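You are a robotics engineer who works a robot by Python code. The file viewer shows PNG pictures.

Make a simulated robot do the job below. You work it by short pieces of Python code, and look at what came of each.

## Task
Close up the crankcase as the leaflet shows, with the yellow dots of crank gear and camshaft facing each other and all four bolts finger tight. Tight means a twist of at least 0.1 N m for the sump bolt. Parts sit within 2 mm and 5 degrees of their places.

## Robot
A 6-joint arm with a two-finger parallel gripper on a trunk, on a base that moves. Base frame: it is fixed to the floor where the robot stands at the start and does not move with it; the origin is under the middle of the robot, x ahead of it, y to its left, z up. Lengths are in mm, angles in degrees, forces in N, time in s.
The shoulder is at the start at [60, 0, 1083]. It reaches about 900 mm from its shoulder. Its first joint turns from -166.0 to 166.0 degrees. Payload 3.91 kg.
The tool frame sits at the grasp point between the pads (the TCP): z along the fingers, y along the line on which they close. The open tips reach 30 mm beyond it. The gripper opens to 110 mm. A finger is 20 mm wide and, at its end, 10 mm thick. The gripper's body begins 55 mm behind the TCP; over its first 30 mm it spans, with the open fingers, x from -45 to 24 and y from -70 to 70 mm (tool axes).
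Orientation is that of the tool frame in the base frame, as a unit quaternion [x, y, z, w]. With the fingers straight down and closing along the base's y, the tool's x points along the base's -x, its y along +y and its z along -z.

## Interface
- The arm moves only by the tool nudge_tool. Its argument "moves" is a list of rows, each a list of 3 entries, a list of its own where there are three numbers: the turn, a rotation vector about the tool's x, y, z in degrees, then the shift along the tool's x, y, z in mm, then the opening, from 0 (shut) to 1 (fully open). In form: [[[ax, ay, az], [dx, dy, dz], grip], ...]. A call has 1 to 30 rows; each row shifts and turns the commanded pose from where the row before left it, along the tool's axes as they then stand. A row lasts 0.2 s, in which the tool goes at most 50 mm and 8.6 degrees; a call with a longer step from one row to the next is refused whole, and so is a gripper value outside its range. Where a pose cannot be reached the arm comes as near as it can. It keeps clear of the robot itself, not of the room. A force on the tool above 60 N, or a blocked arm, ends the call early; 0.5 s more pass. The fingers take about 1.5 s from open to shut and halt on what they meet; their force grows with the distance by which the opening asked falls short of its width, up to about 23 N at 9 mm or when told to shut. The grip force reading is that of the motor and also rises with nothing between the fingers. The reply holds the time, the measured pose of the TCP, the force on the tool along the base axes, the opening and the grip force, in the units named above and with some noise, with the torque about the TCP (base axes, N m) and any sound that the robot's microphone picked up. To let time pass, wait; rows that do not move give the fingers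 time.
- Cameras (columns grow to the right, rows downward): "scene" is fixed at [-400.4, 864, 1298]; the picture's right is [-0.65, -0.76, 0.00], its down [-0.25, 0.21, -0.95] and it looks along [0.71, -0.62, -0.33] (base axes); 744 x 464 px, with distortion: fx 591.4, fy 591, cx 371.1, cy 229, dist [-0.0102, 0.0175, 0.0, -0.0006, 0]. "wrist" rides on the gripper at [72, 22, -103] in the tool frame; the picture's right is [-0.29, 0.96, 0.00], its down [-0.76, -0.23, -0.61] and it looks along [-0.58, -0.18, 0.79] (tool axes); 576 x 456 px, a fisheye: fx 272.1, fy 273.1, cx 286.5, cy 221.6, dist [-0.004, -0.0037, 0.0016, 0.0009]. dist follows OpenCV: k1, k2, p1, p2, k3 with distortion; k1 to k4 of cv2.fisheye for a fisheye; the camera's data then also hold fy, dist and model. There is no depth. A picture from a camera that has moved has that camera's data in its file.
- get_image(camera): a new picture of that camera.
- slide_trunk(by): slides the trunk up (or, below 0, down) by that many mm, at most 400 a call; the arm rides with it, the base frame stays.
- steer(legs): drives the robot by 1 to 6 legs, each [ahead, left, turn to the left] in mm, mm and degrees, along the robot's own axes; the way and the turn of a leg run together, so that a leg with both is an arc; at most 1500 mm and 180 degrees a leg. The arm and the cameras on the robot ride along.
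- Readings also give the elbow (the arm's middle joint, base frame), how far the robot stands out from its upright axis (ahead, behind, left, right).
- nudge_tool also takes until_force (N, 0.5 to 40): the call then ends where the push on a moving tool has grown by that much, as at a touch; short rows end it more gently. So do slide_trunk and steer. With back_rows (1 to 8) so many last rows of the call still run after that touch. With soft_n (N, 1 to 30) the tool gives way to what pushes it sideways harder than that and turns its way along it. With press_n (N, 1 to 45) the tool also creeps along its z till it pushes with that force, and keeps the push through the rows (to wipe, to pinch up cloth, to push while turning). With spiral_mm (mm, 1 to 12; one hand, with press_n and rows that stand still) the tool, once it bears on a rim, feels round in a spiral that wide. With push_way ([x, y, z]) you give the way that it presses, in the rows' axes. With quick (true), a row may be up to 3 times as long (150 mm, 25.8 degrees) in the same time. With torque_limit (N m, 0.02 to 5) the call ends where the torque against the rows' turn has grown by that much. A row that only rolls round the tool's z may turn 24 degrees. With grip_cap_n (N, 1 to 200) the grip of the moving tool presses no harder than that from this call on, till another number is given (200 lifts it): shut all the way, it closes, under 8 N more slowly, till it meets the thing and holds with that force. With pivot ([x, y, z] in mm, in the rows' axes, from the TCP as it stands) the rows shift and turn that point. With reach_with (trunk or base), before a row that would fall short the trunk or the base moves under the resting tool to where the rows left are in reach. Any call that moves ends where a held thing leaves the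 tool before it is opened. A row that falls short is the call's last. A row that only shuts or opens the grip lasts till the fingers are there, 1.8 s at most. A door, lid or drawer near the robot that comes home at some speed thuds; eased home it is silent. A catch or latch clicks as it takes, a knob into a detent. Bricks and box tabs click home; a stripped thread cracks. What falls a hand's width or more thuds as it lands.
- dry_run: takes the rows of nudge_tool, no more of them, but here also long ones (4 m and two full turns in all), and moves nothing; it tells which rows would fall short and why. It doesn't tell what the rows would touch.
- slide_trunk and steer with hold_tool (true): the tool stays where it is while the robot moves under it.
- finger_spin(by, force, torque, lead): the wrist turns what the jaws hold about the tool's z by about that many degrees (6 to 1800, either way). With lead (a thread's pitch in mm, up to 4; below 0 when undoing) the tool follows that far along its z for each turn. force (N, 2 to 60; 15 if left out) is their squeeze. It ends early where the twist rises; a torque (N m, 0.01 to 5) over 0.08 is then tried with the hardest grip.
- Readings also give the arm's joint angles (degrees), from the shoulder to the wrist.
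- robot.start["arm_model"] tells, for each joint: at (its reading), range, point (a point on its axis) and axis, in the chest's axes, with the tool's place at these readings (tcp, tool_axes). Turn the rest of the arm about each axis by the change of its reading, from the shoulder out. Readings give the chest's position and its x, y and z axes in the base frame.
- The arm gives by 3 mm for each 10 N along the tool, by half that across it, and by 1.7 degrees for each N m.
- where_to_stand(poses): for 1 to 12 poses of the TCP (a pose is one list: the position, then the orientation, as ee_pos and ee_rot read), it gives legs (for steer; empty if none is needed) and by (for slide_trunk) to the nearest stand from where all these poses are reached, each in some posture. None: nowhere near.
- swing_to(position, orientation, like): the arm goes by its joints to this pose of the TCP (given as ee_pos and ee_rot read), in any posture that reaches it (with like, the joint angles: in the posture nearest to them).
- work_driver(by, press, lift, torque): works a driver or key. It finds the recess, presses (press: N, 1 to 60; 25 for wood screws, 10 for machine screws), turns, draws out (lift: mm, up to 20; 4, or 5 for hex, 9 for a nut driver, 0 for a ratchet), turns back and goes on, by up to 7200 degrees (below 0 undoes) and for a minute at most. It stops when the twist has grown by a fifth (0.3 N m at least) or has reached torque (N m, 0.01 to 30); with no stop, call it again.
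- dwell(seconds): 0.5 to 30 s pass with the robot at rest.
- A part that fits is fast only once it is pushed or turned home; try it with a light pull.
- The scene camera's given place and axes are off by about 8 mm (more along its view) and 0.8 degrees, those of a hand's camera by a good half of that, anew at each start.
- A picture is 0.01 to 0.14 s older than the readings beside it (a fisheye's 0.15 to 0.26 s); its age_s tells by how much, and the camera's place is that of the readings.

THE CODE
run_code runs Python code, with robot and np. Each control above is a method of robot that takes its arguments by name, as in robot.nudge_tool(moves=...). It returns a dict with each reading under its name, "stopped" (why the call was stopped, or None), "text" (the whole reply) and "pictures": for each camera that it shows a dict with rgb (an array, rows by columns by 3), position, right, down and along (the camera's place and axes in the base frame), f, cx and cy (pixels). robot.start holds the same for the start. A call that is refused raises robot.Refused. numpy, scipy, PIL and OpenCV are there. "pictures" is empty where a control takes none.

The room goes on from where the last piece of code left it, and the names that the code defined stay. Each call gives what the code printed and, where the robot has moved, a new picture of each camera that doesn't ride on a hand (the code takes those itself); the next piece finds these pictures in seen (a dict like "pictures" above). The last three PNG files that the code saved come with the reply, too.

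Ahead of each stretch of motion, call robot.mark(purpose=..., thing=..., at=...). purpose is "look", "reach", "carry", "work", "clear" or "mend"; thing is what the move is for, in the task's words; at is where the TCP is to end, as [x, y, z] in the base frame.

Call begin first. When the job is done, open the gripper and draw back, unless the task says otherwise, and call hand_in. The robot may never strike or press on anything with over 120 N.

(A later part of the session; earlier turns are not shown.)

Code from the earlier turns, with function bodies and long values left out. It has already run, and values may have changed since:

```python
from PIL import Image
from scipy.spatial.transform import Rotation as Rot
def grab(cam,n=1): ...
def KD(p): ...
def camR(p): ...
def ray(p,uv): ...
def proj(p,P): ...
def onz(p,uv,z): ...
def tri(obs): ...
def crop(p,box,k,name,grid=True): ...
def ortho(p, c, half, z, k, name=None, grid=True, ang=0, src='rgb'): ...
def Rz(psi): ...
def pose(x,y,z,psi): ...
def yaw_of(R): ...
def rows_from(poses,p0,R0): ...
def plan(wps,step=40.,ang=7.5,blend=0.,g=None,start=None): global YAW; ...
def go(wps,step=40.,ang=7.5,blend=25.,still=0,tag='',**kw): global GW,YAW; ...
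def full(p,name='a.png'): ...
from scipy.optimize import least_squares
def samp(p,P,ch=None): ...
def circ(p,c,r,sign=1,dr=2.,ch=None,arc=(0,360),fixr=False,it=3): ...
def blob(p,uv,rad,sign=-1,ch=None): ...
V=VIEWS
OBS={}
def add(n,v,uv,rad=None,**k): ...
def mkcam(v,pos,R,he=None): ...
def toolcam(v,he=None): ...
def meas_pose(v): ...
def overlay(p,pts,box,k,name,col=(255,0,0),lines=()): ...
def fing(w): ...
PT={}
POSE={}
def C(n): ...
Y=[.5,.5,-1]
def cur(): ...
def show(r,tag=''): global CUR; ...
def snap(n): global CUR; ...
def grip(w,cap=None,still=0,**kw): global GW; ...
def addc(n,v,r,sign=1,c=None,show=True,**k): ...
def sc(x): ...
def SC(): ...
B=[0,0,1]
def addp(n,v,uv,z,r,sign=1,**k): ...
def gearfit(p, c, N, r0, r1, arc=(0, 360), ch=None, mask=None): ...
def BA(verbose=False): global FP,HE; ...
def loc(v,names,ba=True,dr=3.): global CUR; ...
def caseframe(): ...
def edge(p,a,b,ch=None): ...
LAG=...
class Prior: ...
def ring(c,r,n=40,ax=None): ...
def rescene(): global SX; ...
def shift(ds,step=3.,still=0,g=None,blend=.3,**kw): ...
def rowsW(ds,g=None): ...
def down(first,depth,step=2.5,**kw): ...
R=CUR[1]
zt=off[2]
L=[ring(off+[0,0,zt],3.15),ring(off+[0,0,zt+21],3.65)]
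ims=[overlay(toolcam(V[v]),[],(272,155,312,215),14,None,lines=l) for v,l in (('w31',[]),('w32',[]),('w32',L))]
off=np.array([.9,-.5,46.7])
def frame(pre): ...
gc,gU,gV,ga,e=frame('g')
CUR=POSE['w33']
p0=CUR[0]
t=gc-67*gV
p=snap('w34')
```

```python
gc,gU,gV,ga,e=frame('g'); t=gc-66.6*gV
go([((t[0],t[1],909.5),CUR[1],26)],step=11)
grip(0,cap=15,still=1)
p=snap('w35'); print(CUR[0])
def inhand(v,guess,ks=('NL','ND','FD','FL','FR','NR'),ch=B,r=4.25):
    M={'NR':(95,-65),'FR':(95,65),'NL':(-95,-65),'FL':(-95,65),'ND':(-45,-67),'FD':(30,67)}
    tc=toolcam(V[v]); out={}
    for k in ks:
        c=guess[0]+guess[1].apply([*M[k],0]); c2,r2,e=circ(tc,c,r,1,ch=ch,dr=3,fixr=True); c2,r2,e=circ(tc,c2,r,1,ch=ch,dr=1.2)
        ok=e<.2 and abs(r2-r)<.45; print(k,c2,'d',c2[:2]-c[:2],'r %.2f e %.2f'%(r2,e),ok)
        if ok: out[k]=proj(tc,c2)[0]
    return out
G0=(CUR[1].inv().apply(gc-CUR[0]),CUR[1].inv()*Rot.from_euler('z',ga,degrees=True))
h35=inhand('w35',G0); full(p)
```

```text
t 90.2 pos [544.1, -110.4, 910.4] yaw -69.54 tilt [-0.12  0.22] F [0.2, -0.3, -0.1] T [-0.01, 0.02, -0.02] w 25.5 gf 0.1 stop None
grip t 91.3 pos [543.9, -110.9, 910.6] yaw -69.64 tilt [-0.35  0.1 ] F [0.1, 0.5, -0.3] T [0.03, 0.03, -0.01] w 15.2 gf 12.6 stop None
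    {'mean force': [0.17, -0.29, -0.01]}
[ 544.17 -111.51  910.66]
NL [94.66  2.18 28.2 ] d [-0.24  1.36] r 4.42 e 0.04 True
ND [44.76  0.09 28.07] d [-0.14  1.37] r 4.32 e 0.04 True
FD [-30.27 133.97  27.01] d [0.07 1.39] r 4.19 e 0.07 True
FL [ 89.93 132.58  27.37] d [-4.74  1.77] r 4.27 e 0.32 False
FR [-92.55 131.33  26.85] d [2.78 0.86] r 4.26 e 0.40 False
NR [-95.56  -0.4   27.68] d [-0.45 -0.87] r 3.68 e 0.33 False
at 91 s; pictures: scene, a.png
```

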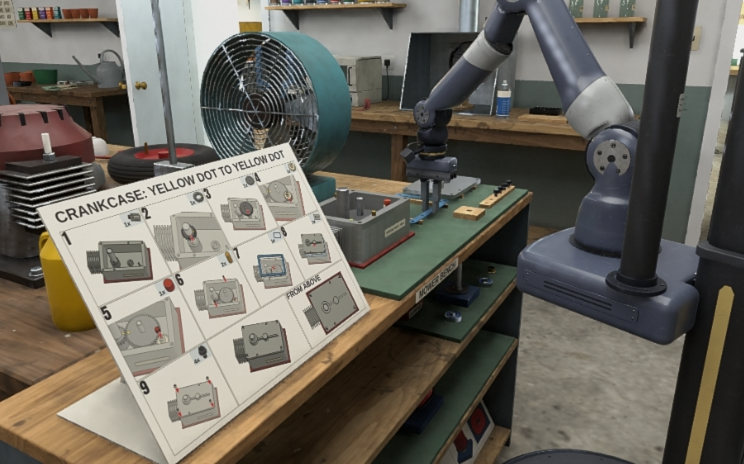

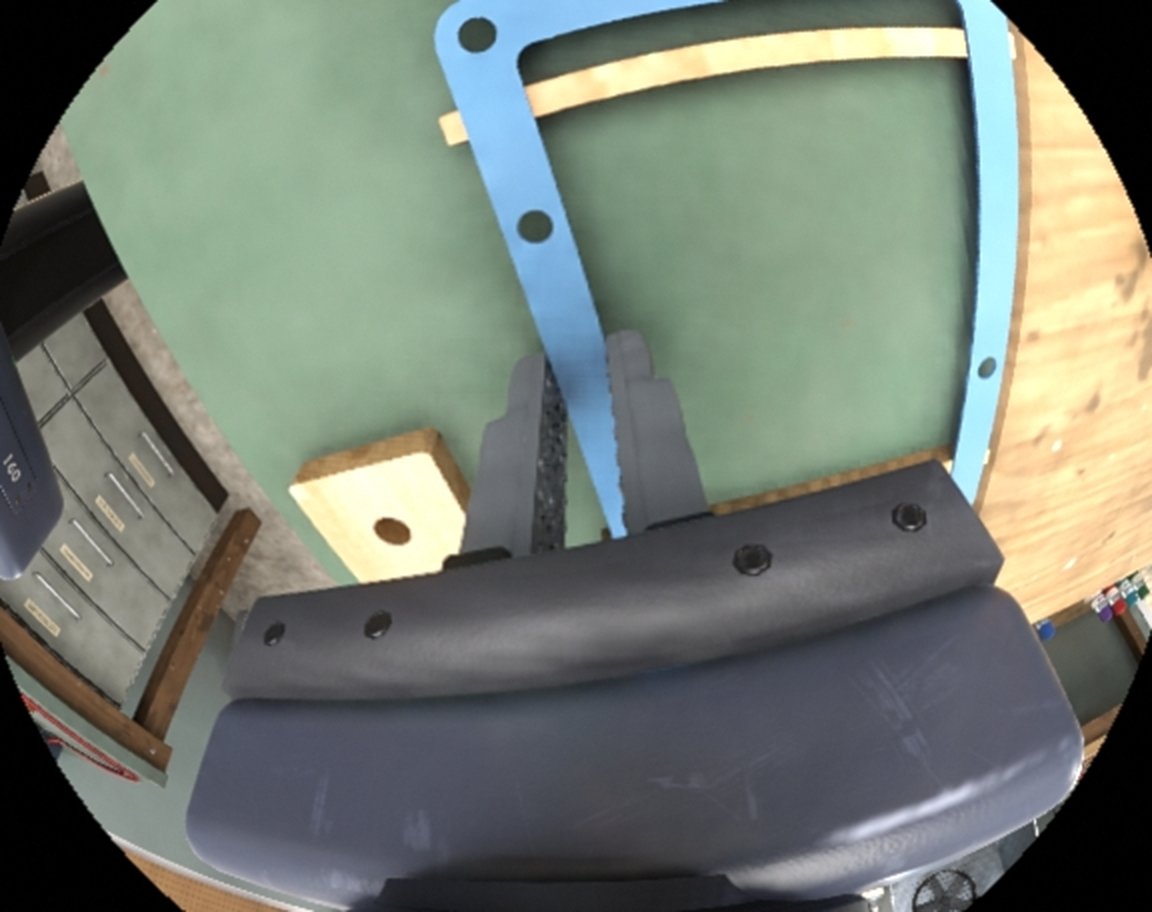

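```python
kc,kU,kV,ka,e=frame('k'); p0=CUR[0]; t=kc-67.05*kV
robot.mark(purpose='carry',thing='gasket',at=[t[0],t[1],988])
go([(p0+[0,0,150],CUR[1]),((t[0],t[1],1062),ka),((t[0],t[1],1006),ka)],blend=30,step=32,still=2)
p=snap('w36'); full(p); h36=inhand('w36',G0,ks=('NL','ND','FD')); crop(SC(),(300,150,430,240),9,'b.png')
```

```text
t 94.8 pos [436.5, 127.4, 1006.3] yaw -69.64 tilt [0.13 0.19] F [0.2, 0.6, -0.5] T [-0.03, 0.0, 0.03] w 15.2 gf 13.5 stop None
    {'mean force': [-0.26, 0.12, -0.7]}
NL [94.85  2.18 28.2 ] d [-0.05  1.36] r 4.57 e 0.15 True
ND [44.5  -0.07 28.07] d [-0.4   1.21] r 4.44 e 0.09 True
FD [-30.43 134.11  27.01] d [-0.09  1.52] r 4.27 e 0.11 True
at 95 s; pictures: scene, a.png, b.png
```

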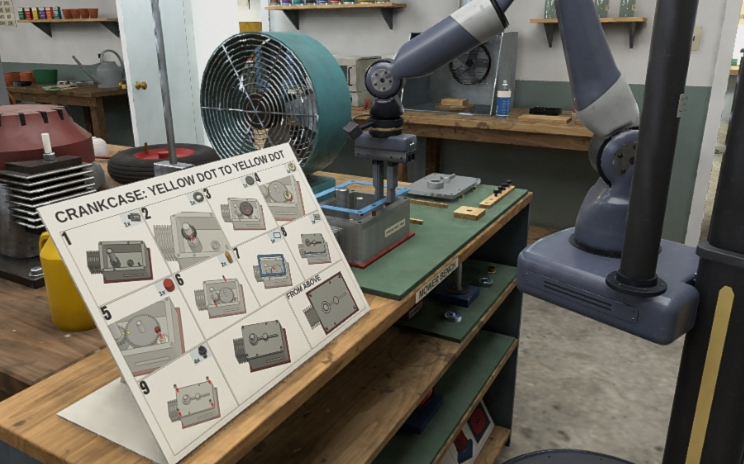

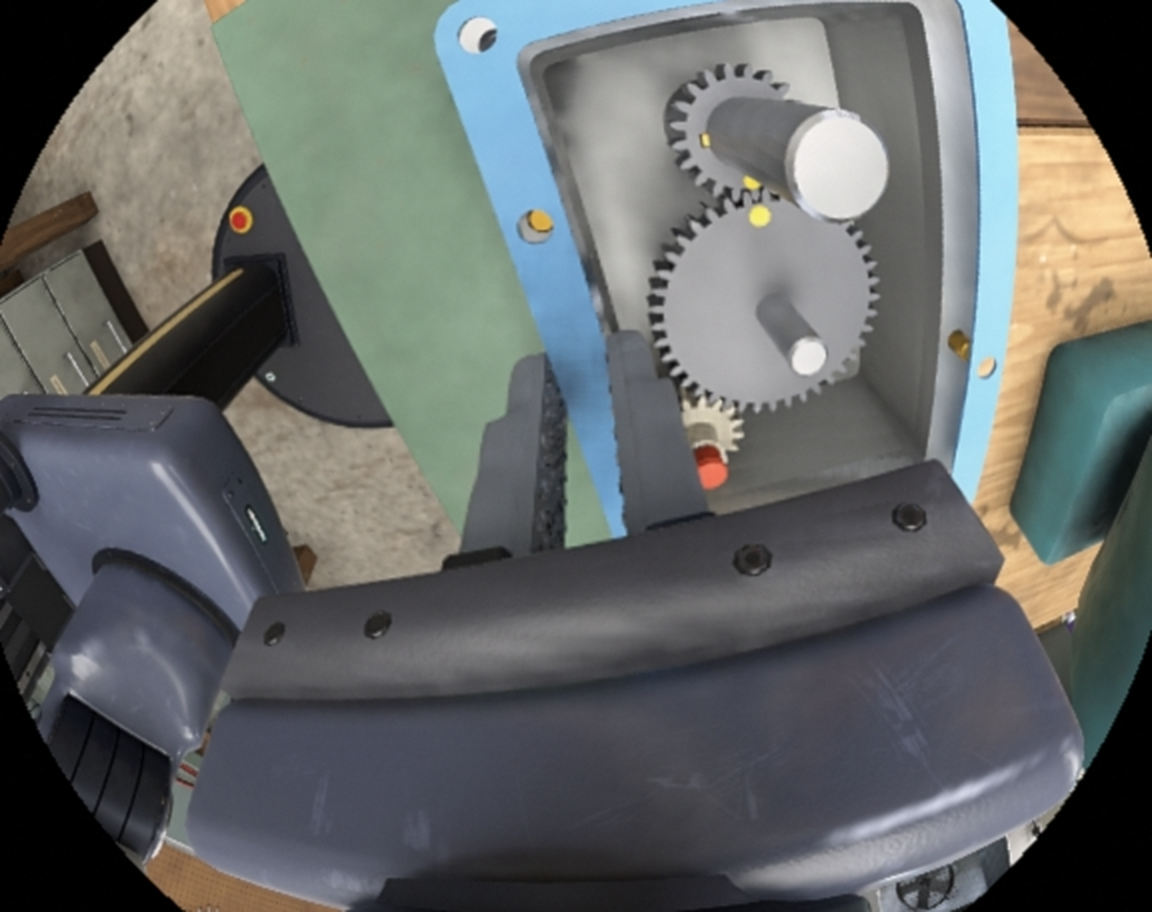

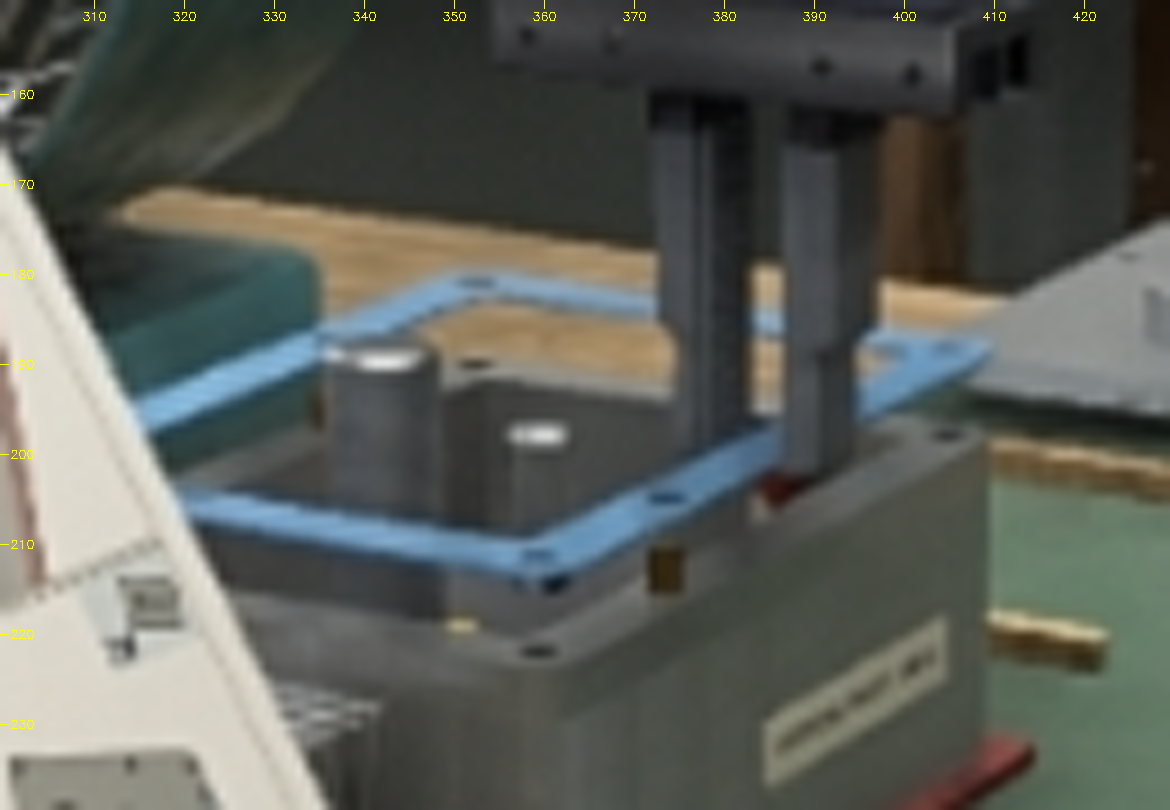

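```python
PT['T1']=np.r_[(kc-50.2*kU)[:2],1001]; PT['T2']=np.r_[PT['camb'][:2],966.5]; PT['dot2']=np.array([495.2,168.9,930.6])
for v in ('w13','w17','w18','w32','w33','w36'): addc('T1',v,11,-1,dr=1.2,it=2)
for v in ('w17','w18','w22','w32','w33','w36'): addc('T2',v,6,-1,dr=1.2,it=2); addc('dot2',v,3.8,-1,ch=Y,dr=2)
ims=[ortho(C(v),PT[k][:2],16,PT[k][2]+dz,12) for v,k,dz in (('w36','T1',0),('w33','T1',0),('w17','T1',0),('w36','kND',8.8),('w36','T2',0),('w33','T2',0),('w17','T2',0),('w36','kFD',8.8))]
Image.fromarray(np.vstack([np.hstack(ims[:4]),np.hstack(ims[4:])])).save('a.png');print(PT['kND'],PT['kFD'])
```

```text
T1 w13 [ 485.08  197.04 1001.  ] d [1.09 0.38] r 11.40 e 0.03
T1 w17 [ 484.27  196.86 1001.  ] d [0.28 0.2 ] r 11.94 e 0.24
T1 w18 [ 484.3   197.39 1001.  ] d [0.32 0.73] r 12.28 e 0.15
T1 w32 [ 483.72  197.72 1001.  ] d [-0.27  1.06] r 11.37 e 0.07
T1 w33 [ 483.63  197.99 1001.  ] d [-0.35  1.33] r 11.37 e 0.06
T1 w36 [ 484.76  196.44 1001.  ] d [ 0.77 -0.22] r 11.24 e 0.07
T2 w17 [508.32 135.39 966.5 ] d [1.19 0.98] r 5.95 e 0.09
dot2 w17 [494.86 168.73 930.6 ] d [-0.34 -0.17] r 3.82 e 0.08
T2 w18 [507.51 134.65 966.5 ] d [0.38 0.24] r 6.79 e 0.32
dot2 w18 [494.74 168.55 930.6 ] d [-0.46 -0.35] r 3.85 e 0.07
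T2 w22 [507.58 135.05 966.5 ] d [0.44 0.64] r 6.97 e 0.20
dot2 w22 [494.95 168.65 930.6 ] d [-0.25 -0.25] r 3.81 e 0.07
T2 w32 [507.33 134.23 966.5 ] d [ 0.2  -0.18] r 6.00 e 0.04
dot2 w32 [494.74 168.6  930.6 ] d [-0.46 -0.3 ] r 3.58 e 0.05
T2 w33 [507.36 134.31 966.5 ] d [ 0.22 -0.1 ] r 6.00 e 0.04
dot2 w33 [494.75 168.66 930.6 ] d [-0.45 -0.24] r 3.63 e 0.01
T2 w36 [507.4  134.02 966.5 ] d [ 0.27 -0.39] r 5.91 e 0.05
dot2 w36 [494.12 169.03 930.6 ] d [-1.08  0.13] r 3.62 e 0.06
[423.11 168.43 956.56] [574.47 144.79 956.52]
at 95 s; pictures: a.png
```

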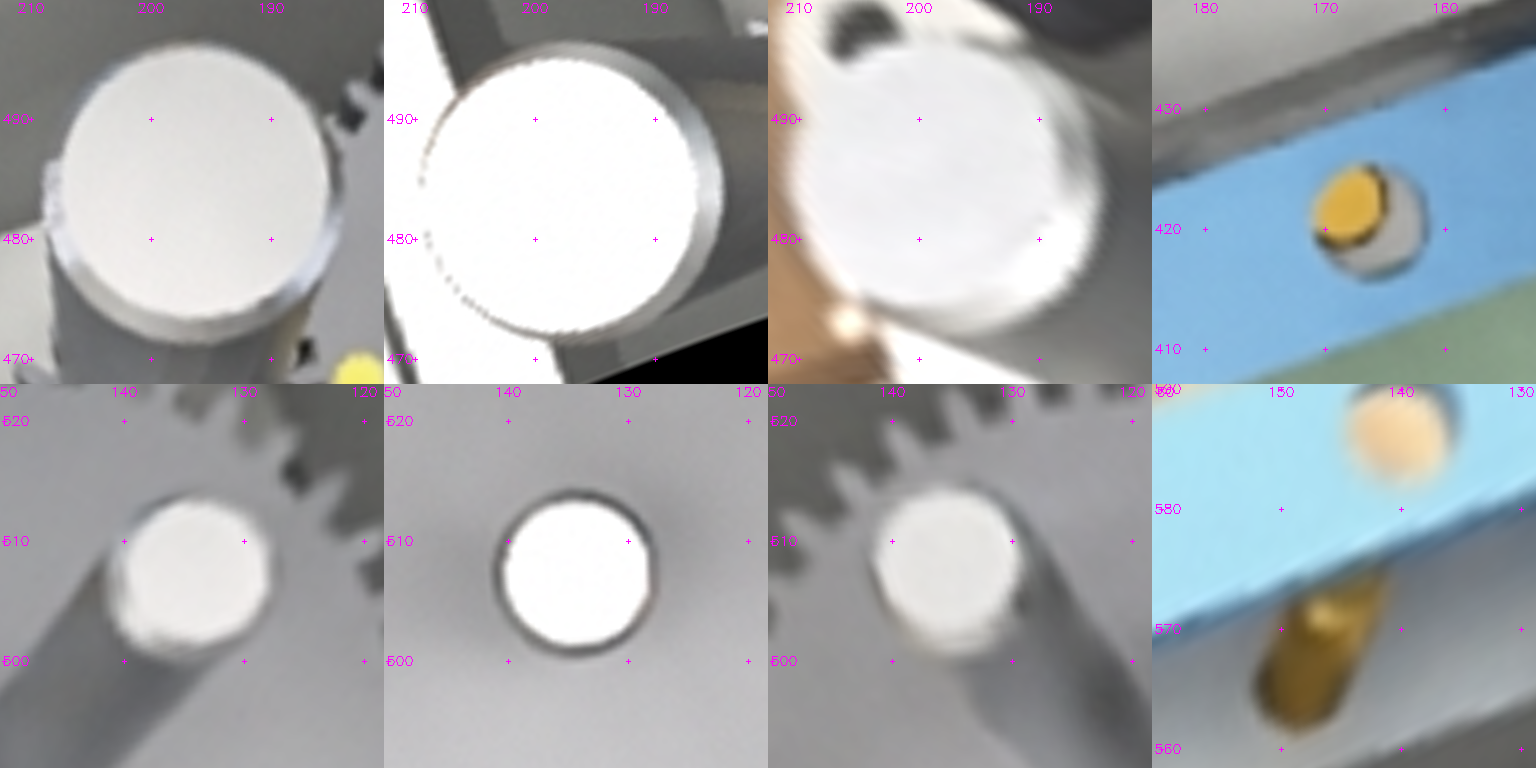

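```python
for k in (('T1','w17'),('T1','w18'),('T2','w18'),('T2','w22')): del OBS[k]
LAG['w36']=(0,0,-1,0); BA(); CUR=POSE['w36']; print(PT['T1'],PT['T2'])
print(circ(C('w36'),PT['kND']+[0,0,8.8],3.15,-1,ch=Y,arc=(170,320),dr=1.5,fixr=True),PT['kND'])
gh={'ND':np.array([44.7,0.05,28.07]),'FD':np.array([-30.3,134.05,27.0]),'NL':np.array([94.7,2.18,28.2])}
def gerr():
    E={k:CUR[0]+CUR[1].apply(gh[k])-PT['k'+k] for k in gh}; print(E); return E
E=gerr()
```

```text
HE [ 2.66 -3.32 -1.22  0.16  0.26 -0.18 -0.5   0.02  1.05] 0.9450081190407033 sd [0.2  0.13 0.6  0.04 0.03 0.03] cost 171.8 341
  w36 [ 0.23 -0.11  0.83 -0.02 -0.03  0.02] n 3 rms 0.10 []
  pose [ 436.85  127.12 1006.05] yaw -69.59 tilt [0.09 0.13]
[ 484.05  196.44 1003.53] [507.2  134.38 968.29]
(array([422.49, 168.02, 965.37]), 3.15, 0.055329394501633766) [423.09 168.43 956.57]
{'ND': array([-1.74,  0.67, 21.48]), 'FD': array([-1.38,  0.75, 22.78]), 'NL': array([-1.72,  0.7 , 21.45])}
at 95 s; pictures: none, as the robot has not moved
```

```python
show(robot.nudge_tool(moves=rowsW([(1.3,-.85,-4),(0,0,-4),(0,0,0),(0,0,0)])))
p=snap('w37')
def loc2(v,ks=('T1','T2','dot2')):
    global CUR
    for k in ks:
        if k=='T1': addc('T1',v,11.2,-1,dr=1.2)
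        if k=='T2': addc('T2',v,5.9,-1,dr=1.2)
        if k=='dot2': addc('dot2',v,3.7,-1,ch=Y,dr=2)
    BA(); CUR=POSE[v]
loc2('w37'); E=gerr(); print(circ(C('w37'),PT['kND']+[0,0,8.8],3.15,-1,ch=Y,dr=1.5,fixr=True)); full(p)
```

```text
t 95.7 pos [439.2, 126.9, 996.7] yaw -69.64 tilt [0.13 0.19] F [-0.4, 0.2, -0.3] T [0.02, -0.01, 0.01] w 15.2 gf 13.2 stop None
    {'mean force': [0.01, -0.45, -0.38]}
T1 w37 [ 484.62  196.5  1003.53] d [0.56 0.05] r 11.11 e 0.08
T2 w37 [507.8  134.38 968.29] d [ 0.6 -0. ] r 5.81 e 0.08
dot2 w37 [495.34 168.8  930.55] d [0.56 0.11] r 3.59 e 0.06
HE [ 2.64 -3.33 -1.19  0.16  0.26 -0.18 -0.5   0.02  1.05] 0.925121038904476 sd [0.19 0.13 0.6  0.04 0.03 0.03] cost 172.7 347
  w37 [-0.43 -0.06 -0.13 -0.01  0.01 -0.  ] n 3 rms 0.03 []
  pose [438.81 126.37 996.3 ] yaw -69.60 tilt [0.14 0.14]
{'ND': array([ 0.22, -0.08, 11.74]), 'FD': array([ 0.58, -0.02, 13.15]), 'NL': array([ 0.25, -0.05, 11.71])}
(array([423.33, 168.42, 965.35]), 3.15, 0.42276393449712035)
at 96 s; pictures: scene, a.png
```

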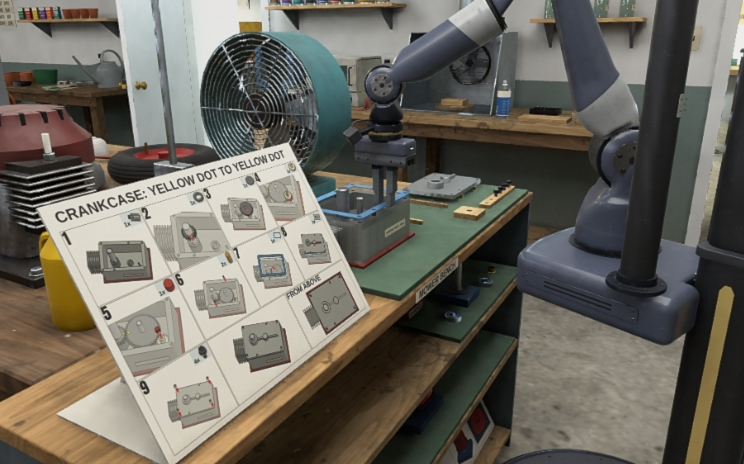

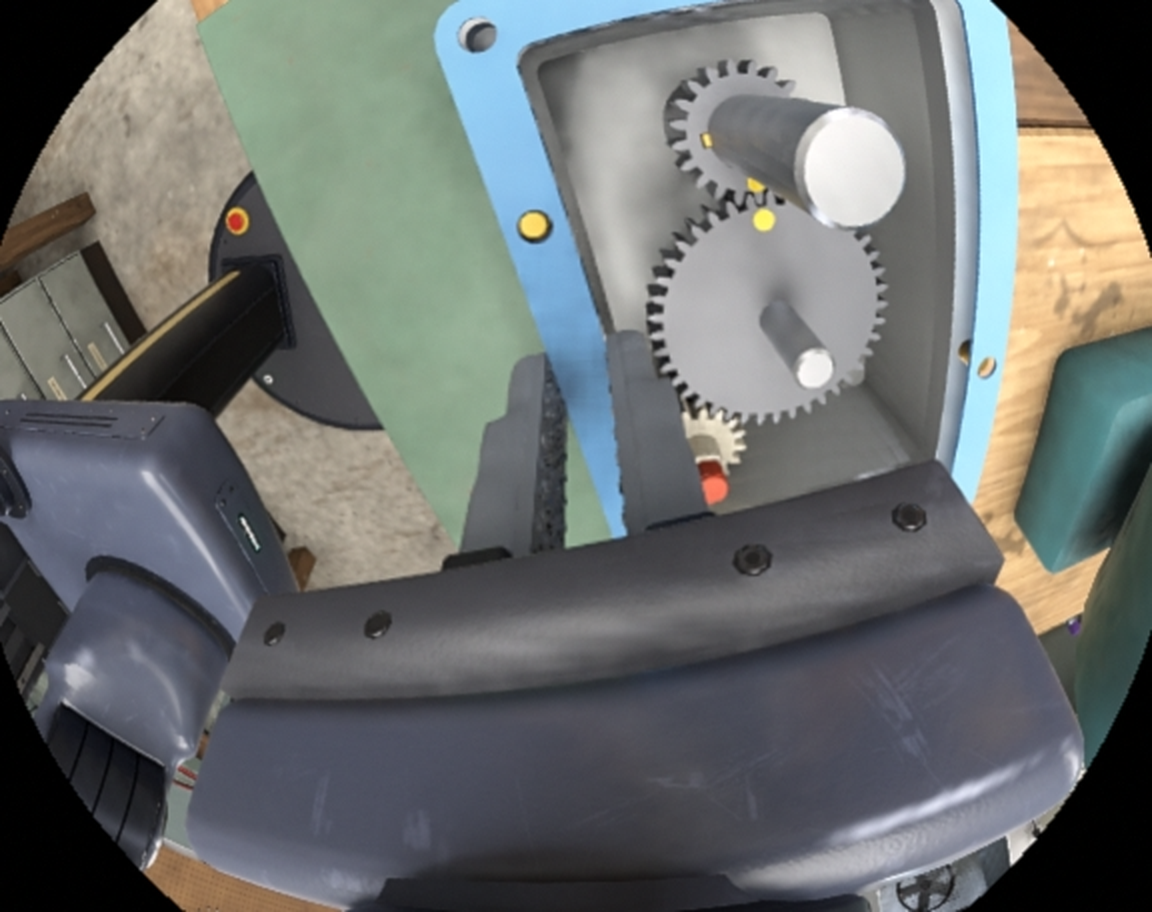

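```python
r=down((-.3,0,-1),7.2,step=2,until_force=2.5)
p=snap('w38'); LAG['w38']=(0,0,-1,0); loc2('w38'); E=gerr(); h=inhand('w38',G0,ks=('NL',)); full(p); crop(p,(460,150,530,220),10,'b.png')
```

```text
t 97.4 pos [439.3, 126.1, 988.5] yaw -69.64 tilt [0.13 0.19] F [0.3, 0.3, 0.4] T [0.01, 0.02, 0.07] w 15.2 gf 13.4 stop None
T1 w38 [ 484.07  196.29 1003.52] d [-0.02 -0.14] r 11.13 e 0.14
T2 w38 [507.3  134.24 968.29] d [ 0.06 -0.14] r 6.04 e 0.12
dot2 w38 [494.89 168.56 930.51] d [ 0.08 -0.14] r 3.70 e 0.08
HE [ 2.65 -3.34 -1.2   0.16  0.26 -0.18 -0.5   0.02  1.06] 0.9313537199345951 sd [0.19 0.13 0.59 0.04 0.03 0.03] cost 173.6 353
  w38 [-0.07  0.14  0.12  0.01  0.01 -0.  ] n 3 rms 0.03 []
  pose [439.09 125.7  987.99] yaw -69.61 tilt [0.05 0.11]
{'ND': array([ 0.46, -0.75,  3.42]), 'FD': array([ 0.83, -0.7 ,  4.62]), 'NL': array([ 0.49, -0.72,  3.39])}
NL [94.88  2.2  28.2 ] d [-0.02  1.38] r 4.24 e 0.09 True
at 97 s; pictures: scene, a.png, b.png
```

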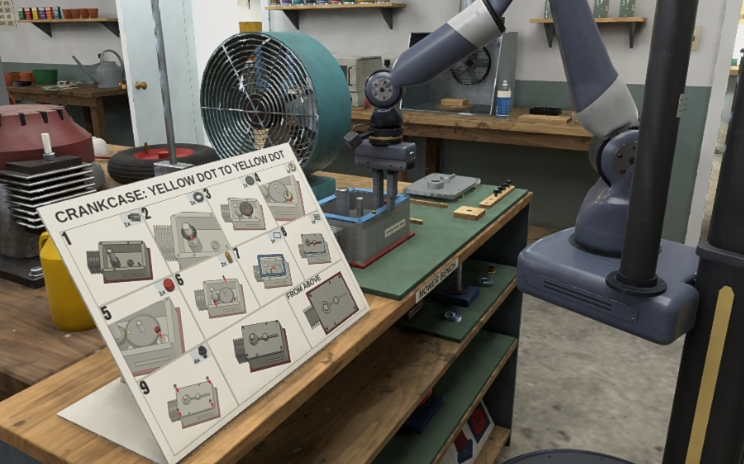

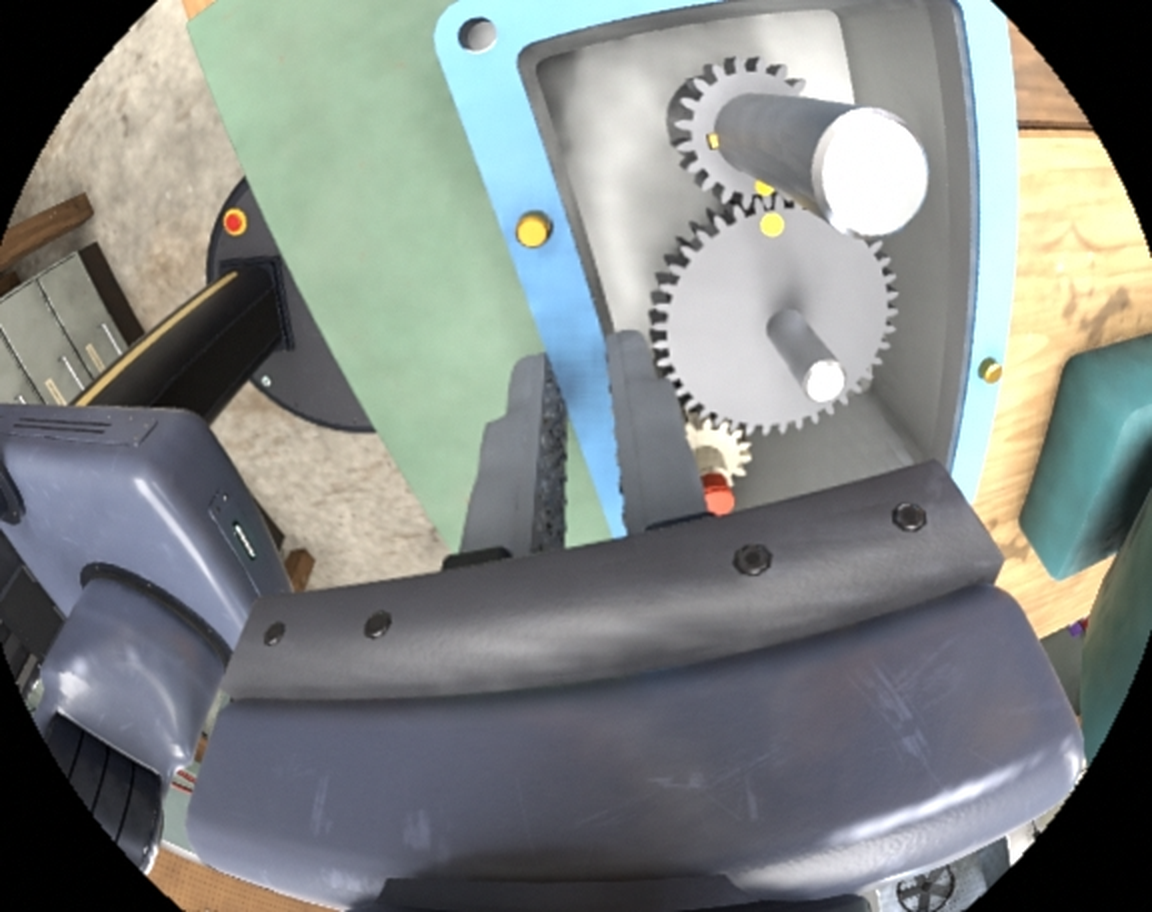

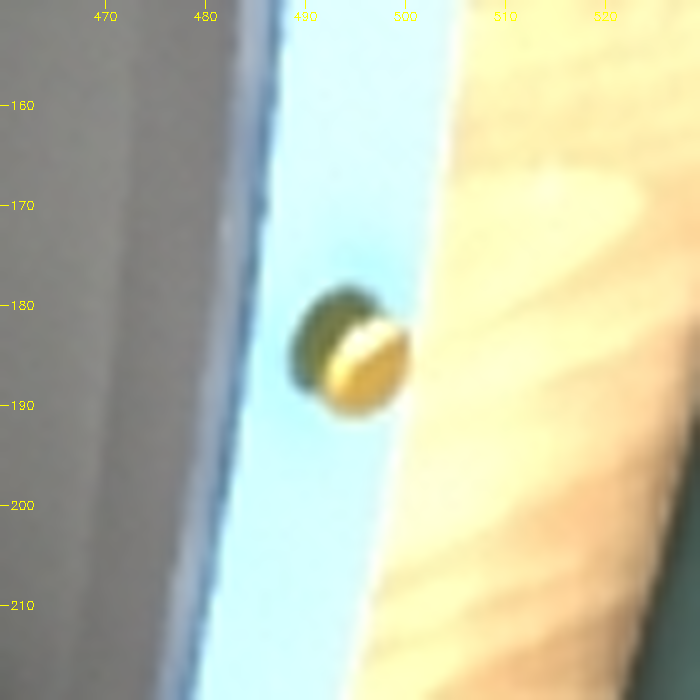

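```python
robot.mark(purpose='clear',thing='gasket',at=[439,126,1015])
grip(26,cap=200,still=1)
p=snap('w39'); loc2('w39'); full(p)
kc,kU,kV,ka,e=frame('k')
for u in (-70,0,55):
    c=kc+u*kU+[0,0,1.8]; print('far outer edge',u,70+10*edge(C('w39'),c+70*kV,c+80*kV,[-1,0,1]),70+10*edge(C('w38'),c+70*kV,c+80*kV,[-1,0,1]))
print(circ(C('w39'),PT['kNL']+[0,0,1.8],4.3,1,ch=B),PT['kNL'])
cc,cU,cV,ca,e=frame('c'); print(cc,ca)
def covermodel(c,U,Vv,hb=12,hr=5,hk=16):
    Z=np.array([0,0,1.]); L=[ring(c+16.4*U,14),ring(c+16.4*U+hb*Z,14),ring(c-50.2*U,22),ring(c-50.2*U+hk*Z,22),ring(c-50.2*U+hk*Z,12.8)]
    L+=[np.array([c+u*U+v*Vv+hr*Z for u,v in ((-28,-2),(0,-2),(40,-2),(80,-2),(80,2),(40,2),(0,2),(-28,2))])]
    return L
ims=[overlay(C('w10'),[],(10,50,130,170),7,None,lines=covermodel(cc,cU,cV)),overlay(C('w11'),[],(0,80,120,200),7,None,lines=covermodel(cc,cU,cV))]
Image.fromarray(np.hstack(ims)).save('b.png'); overlay(C('w2'),[],(260,170,390,260),8,'c.png',lines=covermodel(cc,cU,cV))
```

```text
grip t 98.2 pos [438.9, 125.2, 988.0] yaw -69.64 tilt [ 0.44 -0.17] F [-0.6, -0.4, 0.3] T [0.03, 0.05, 0.0] w 26.5 gf 0.1 stop None
    {'mean force': [-0.37, 0.48, -0.23]}
T1 w39 [ 484.16  196.87 1003.51] d [0.07 0.45] r 12.18 e 0.12
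T2 w39 [508.38 134.39 968.33] d [1.15 0.03] r 5.97 e 0.10
dot2 w39 [495.92 168.99 930.54] d [1.1  0.31] r 3.84 e 0.03
HE [ 2.63 -3.35 -1.13  0.15  0.26 -0.18 -0.51  0.02  1.05] 0.8989531066529486 sd [0.19 0.12 0.59 0.04 0.03 0.03] cost 202.3 359
  w39 [-0.45 -0.35 -0.24  0.06  0.11 -0.06] n 3 rms 0.67 [('T1', 1.0)]
  pose [438.95 125.02 987.65] yaw -69.69 tilt [ 0.29 -0.2 ]
far outer edge -70 75.75 78.45
far outer edge 0 75.35 78.5
far outer edge 55 75.0 78.4
(array([408.24, 215.9 , 958.29]), np.float64(4.366756129923887), 0.06304460284713498) [407.74 216.02 956.49]
[ 685.75 -304.    890.68] -69.6779466286543
at 98 s; pictures: scene, a.png, b.png, c.png
```

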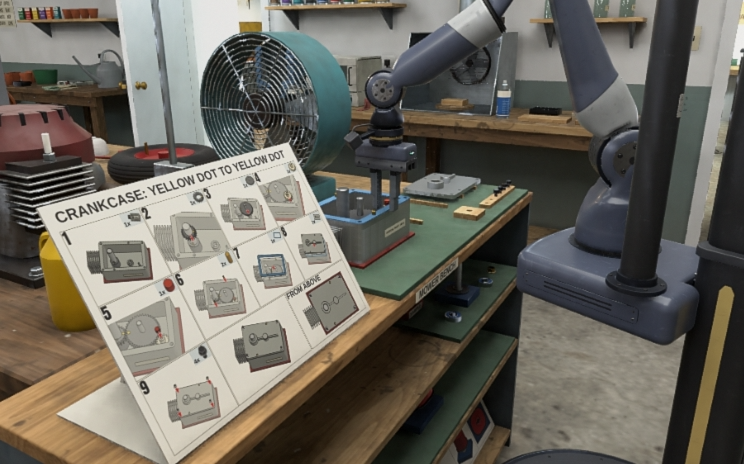

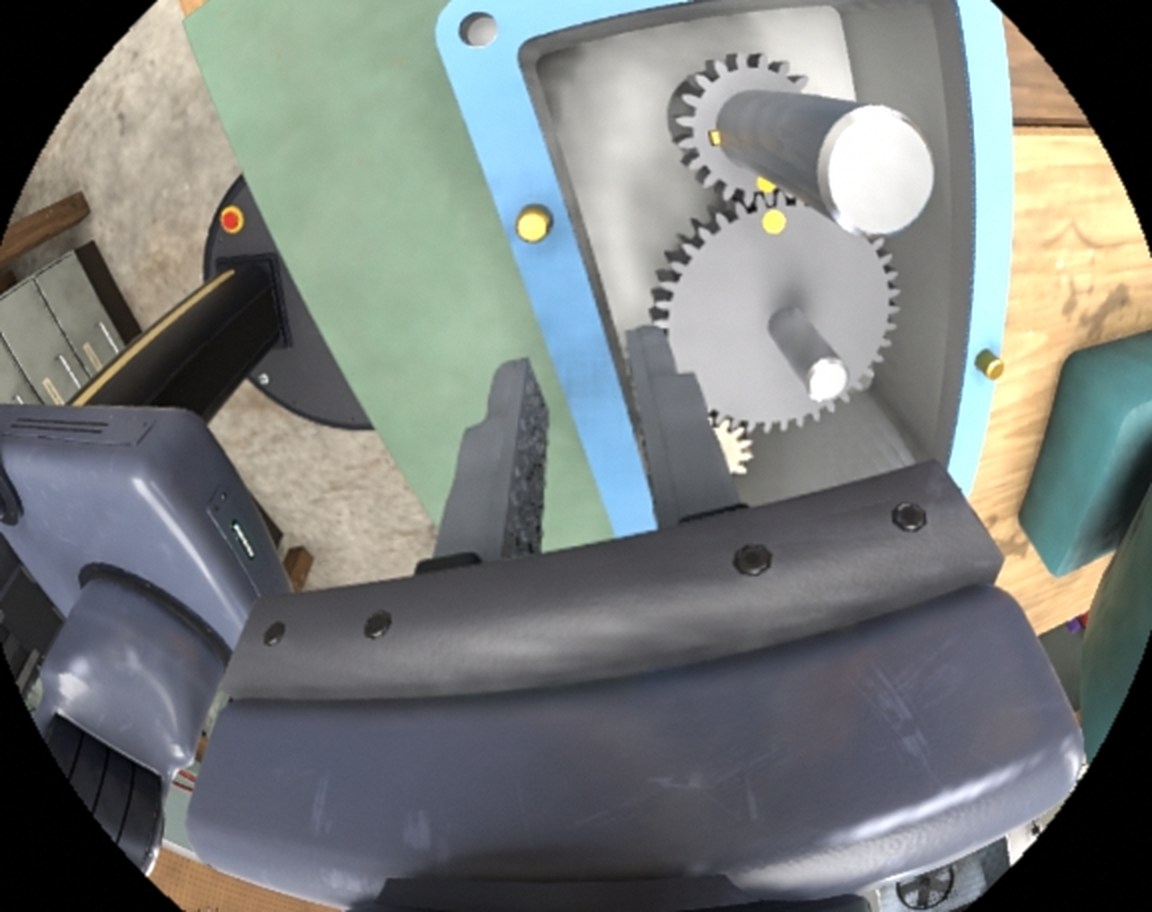

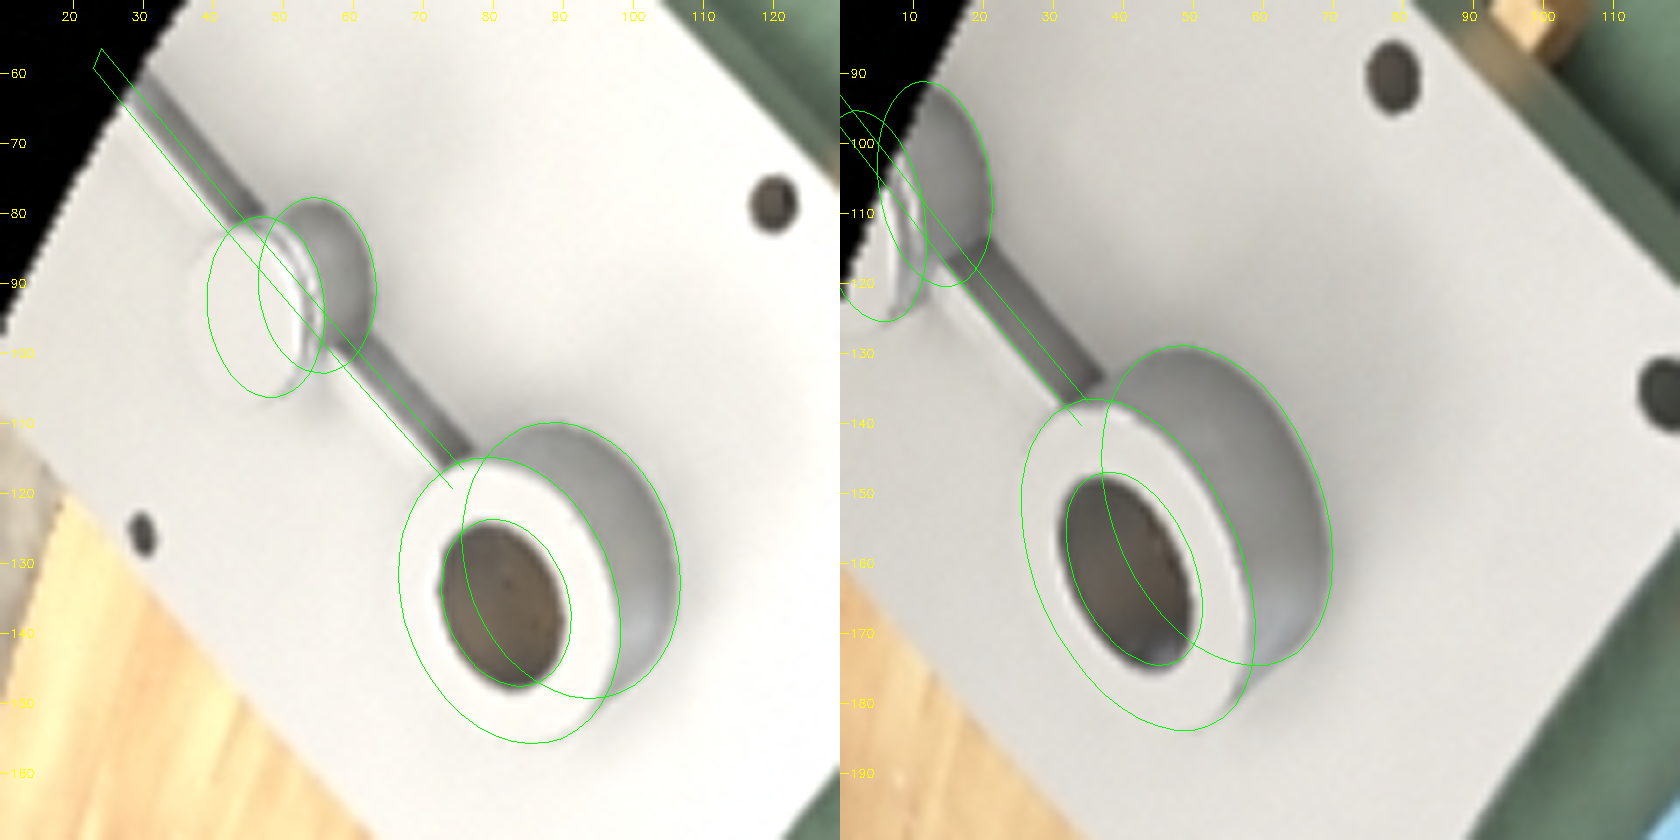

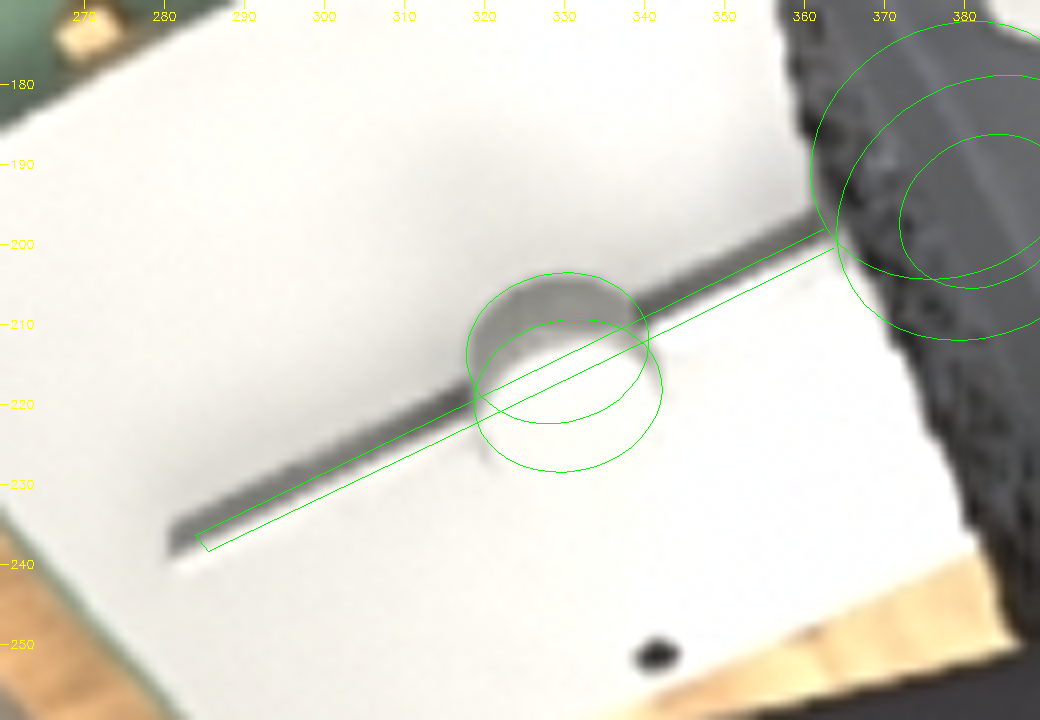

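```python
del OBS[('T1','w39')]; BA(); CUR=POSE['w39']; p0=CUR[0]
cc,cU,cV,ca,e=frame('c'); t=cc-10*cU
robot.mark(purpose='reach',thing='sump cover',at=[t[0],t[1],922])
go([(p0+[0,0,36],ca,26),((t[0],t[1],1005),ca,22),((t[0],t[1],948),ca,22)],blend=20,still=2)
p=snap('w40'); LAG['w40']=(0,0,-1,0)
PT['cFL']=cc-95*cU+65*cV
loc('w40',['cNL','cND','cFD','cFL']); full(p); print(frame('c'))
```

```text
HE [ 2.61 -3.36 -1.14  0.16  0.26 -0.18 -0.51  0.02  1.05] 0.8927314951789596 sd [0.19 0.12 0.59 0.04 0.03 0.03] cost 177.1 357
  w39 [-0.75 -0.31 -0.42 -0.01  0.02  0.01] n 2 rms 0.08 []
  pose [438.65 125.06 987.47] yaw -69.62 tilt [ 0.38 -0.28]
 t 102.7 pos [680.4, -294.2, 944.8] yaw -69.89 tilt [-0.03  0.16] F [-0.2, 0.8, 0.2] T [-0.02, 0.01, -0.01] w 22.9 gf 0.1 stop None
    {'mean force': [0.14, 0.24, -0.1]}
cNL d [-0.74  0.54] r 4.32 e 0.04  | cND d [-0.53  0.44] r 3.97 e 0.07  | cFD d [-0.9   0.75] r 3.96 e 0.04  | cFL d [-0.78  0.47] r 4.40 e 0.04  | 
HE [ 2.59 -3.35 -1.1   0.16  0.26 -0.17 -0.51  0.02  1.05] 0.868811007229053 sd [0.18 0.12 0.59 0.04 0.03 0.03] cost 181.1 364
  w40 [ 0.47 -0.45  0.11 -0.02 -0.03 -0.02] n 4 rms 0.08 []
  pose [ 680.73 -295.15  944.16] yaw -69.91 tilt [-0.01  0.14]
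(array([ 685.57, -303.92,  890.74]), array([ 0.35, -0.94,  0.  ]), array([0.94, 0.35, 0.  ]), np.float64(-69.67827298421282), array([0.22, 0.1 , 0.1 , 0.21]))
at 103 s; pictures: scene, a.png
```

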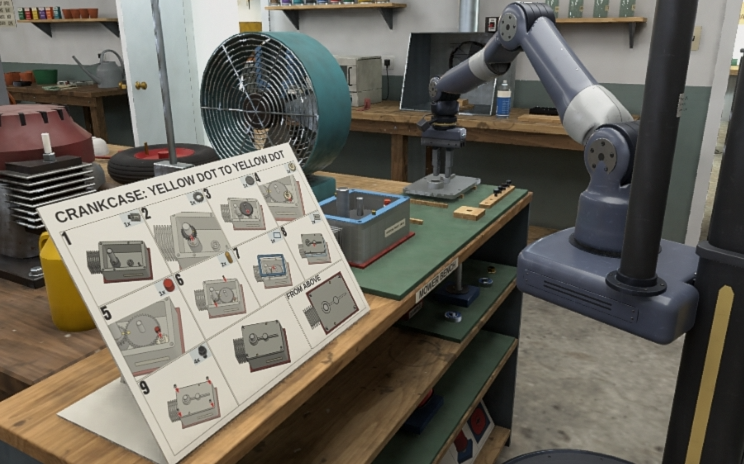

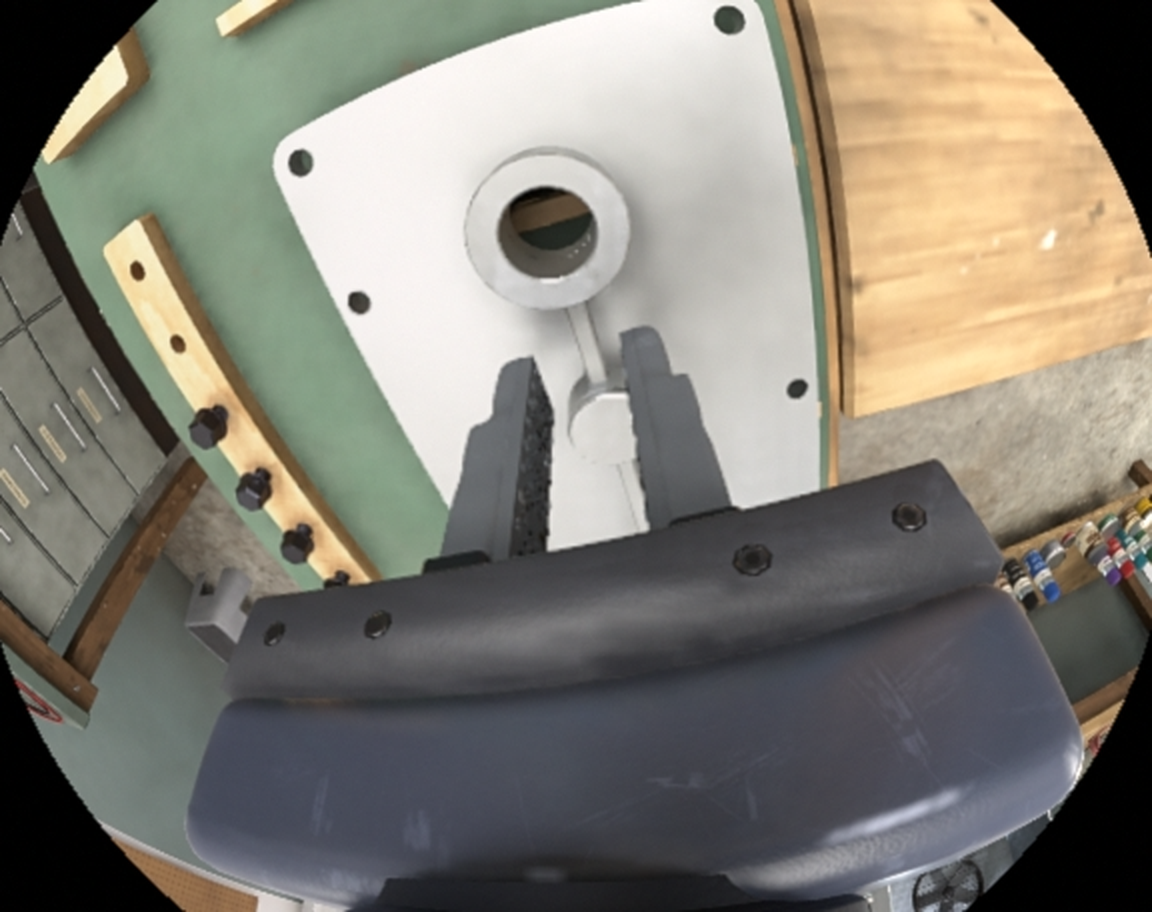

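```python
cc,cU,cV,ca,e=frame('c'); t=cc-10.3*cU; d=t-CUR[0]; GW=18
r=down((d[0],d[1],-4),20,step=4,until_force=2)
grip(0,still=1)
p=snap('w41'); print(CUR[0]); full(p)
C0=(CUR[1].inv().apply(cc-CUR[0]),CUR[1].inv()*Rot.from_euler('z',ca,degrees=True))
MH={'NR':(95.1,-65.05),'FR':(95.1,65.05),'NL':(-95.1,-65.05),'FL':(-95.1,65.05),'ND':(-45,-67),'FD':(30,67)}
def fitin(v,obs,g):
    tc=toolcam(V[v]); ks=list(obs); M=np.array([[*MH[k],0] for k in ks])
    un=lambda x:(g[0]+x[:3],Rot.from_rotvec(x[3:],degrees=True)*g[1])
    s=least_squares(lambda x:np.r_[(proj(tc,un(x)[0]+un(x)[1].apply(M))-[obs[k] for k in ks]).ravel()/.15,x/10],np.zeros(6))
    print('in-hand',s.x,'res',np.abs(s.fun[:-6]).max()*.15); return un(s.x)
C1=fitin('w41',inhand('w41',C0,ks=('NL','ND','FD','FL'),ch=None,r=4.15),C0)
```

```text
t 104.3 pos [682.7, -293.3, 922.4] yaw -69.89 tilt [-0.09  0.07] F [0.5, -0.4, 0.0] T [-0.01, 0.0, 0.01] w 18.4 gf 0.1 stop None
grip t 105.3 pos [682.8, -294.3, 923.2] yaw -69.80 tilt [-0.12  0.23] F [-1.4, -0.1, 0.4] T [0.0, 0.02, 0.09] w 5.6 gf 23.4 stop None
    {'mean force': [-1.28, -0.4, 0.2]}
[ 682.08 -294.21  922.74]
NL [ 83.36 -65.55  32.38] d [-1.01 -0.23] r 4.40 e 0.04 True
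ND [ 33.12 -67.52  32.22] d [-1.25 -0.36] r 4.05 e 0.08 True
FD [-42.06  67.35  31.76] d [-1.85  0.28] r 3.97 e 0.04 True
FL [83.46 65.28 32.18] d [-1.31  0.61] r 4.46 e 0.04 True
in-hand [-1.26  0.11 -0.67  0.11  0.04  0.14] res 0.14854687323725102
at 105 s; pictures: scene, a.png
```

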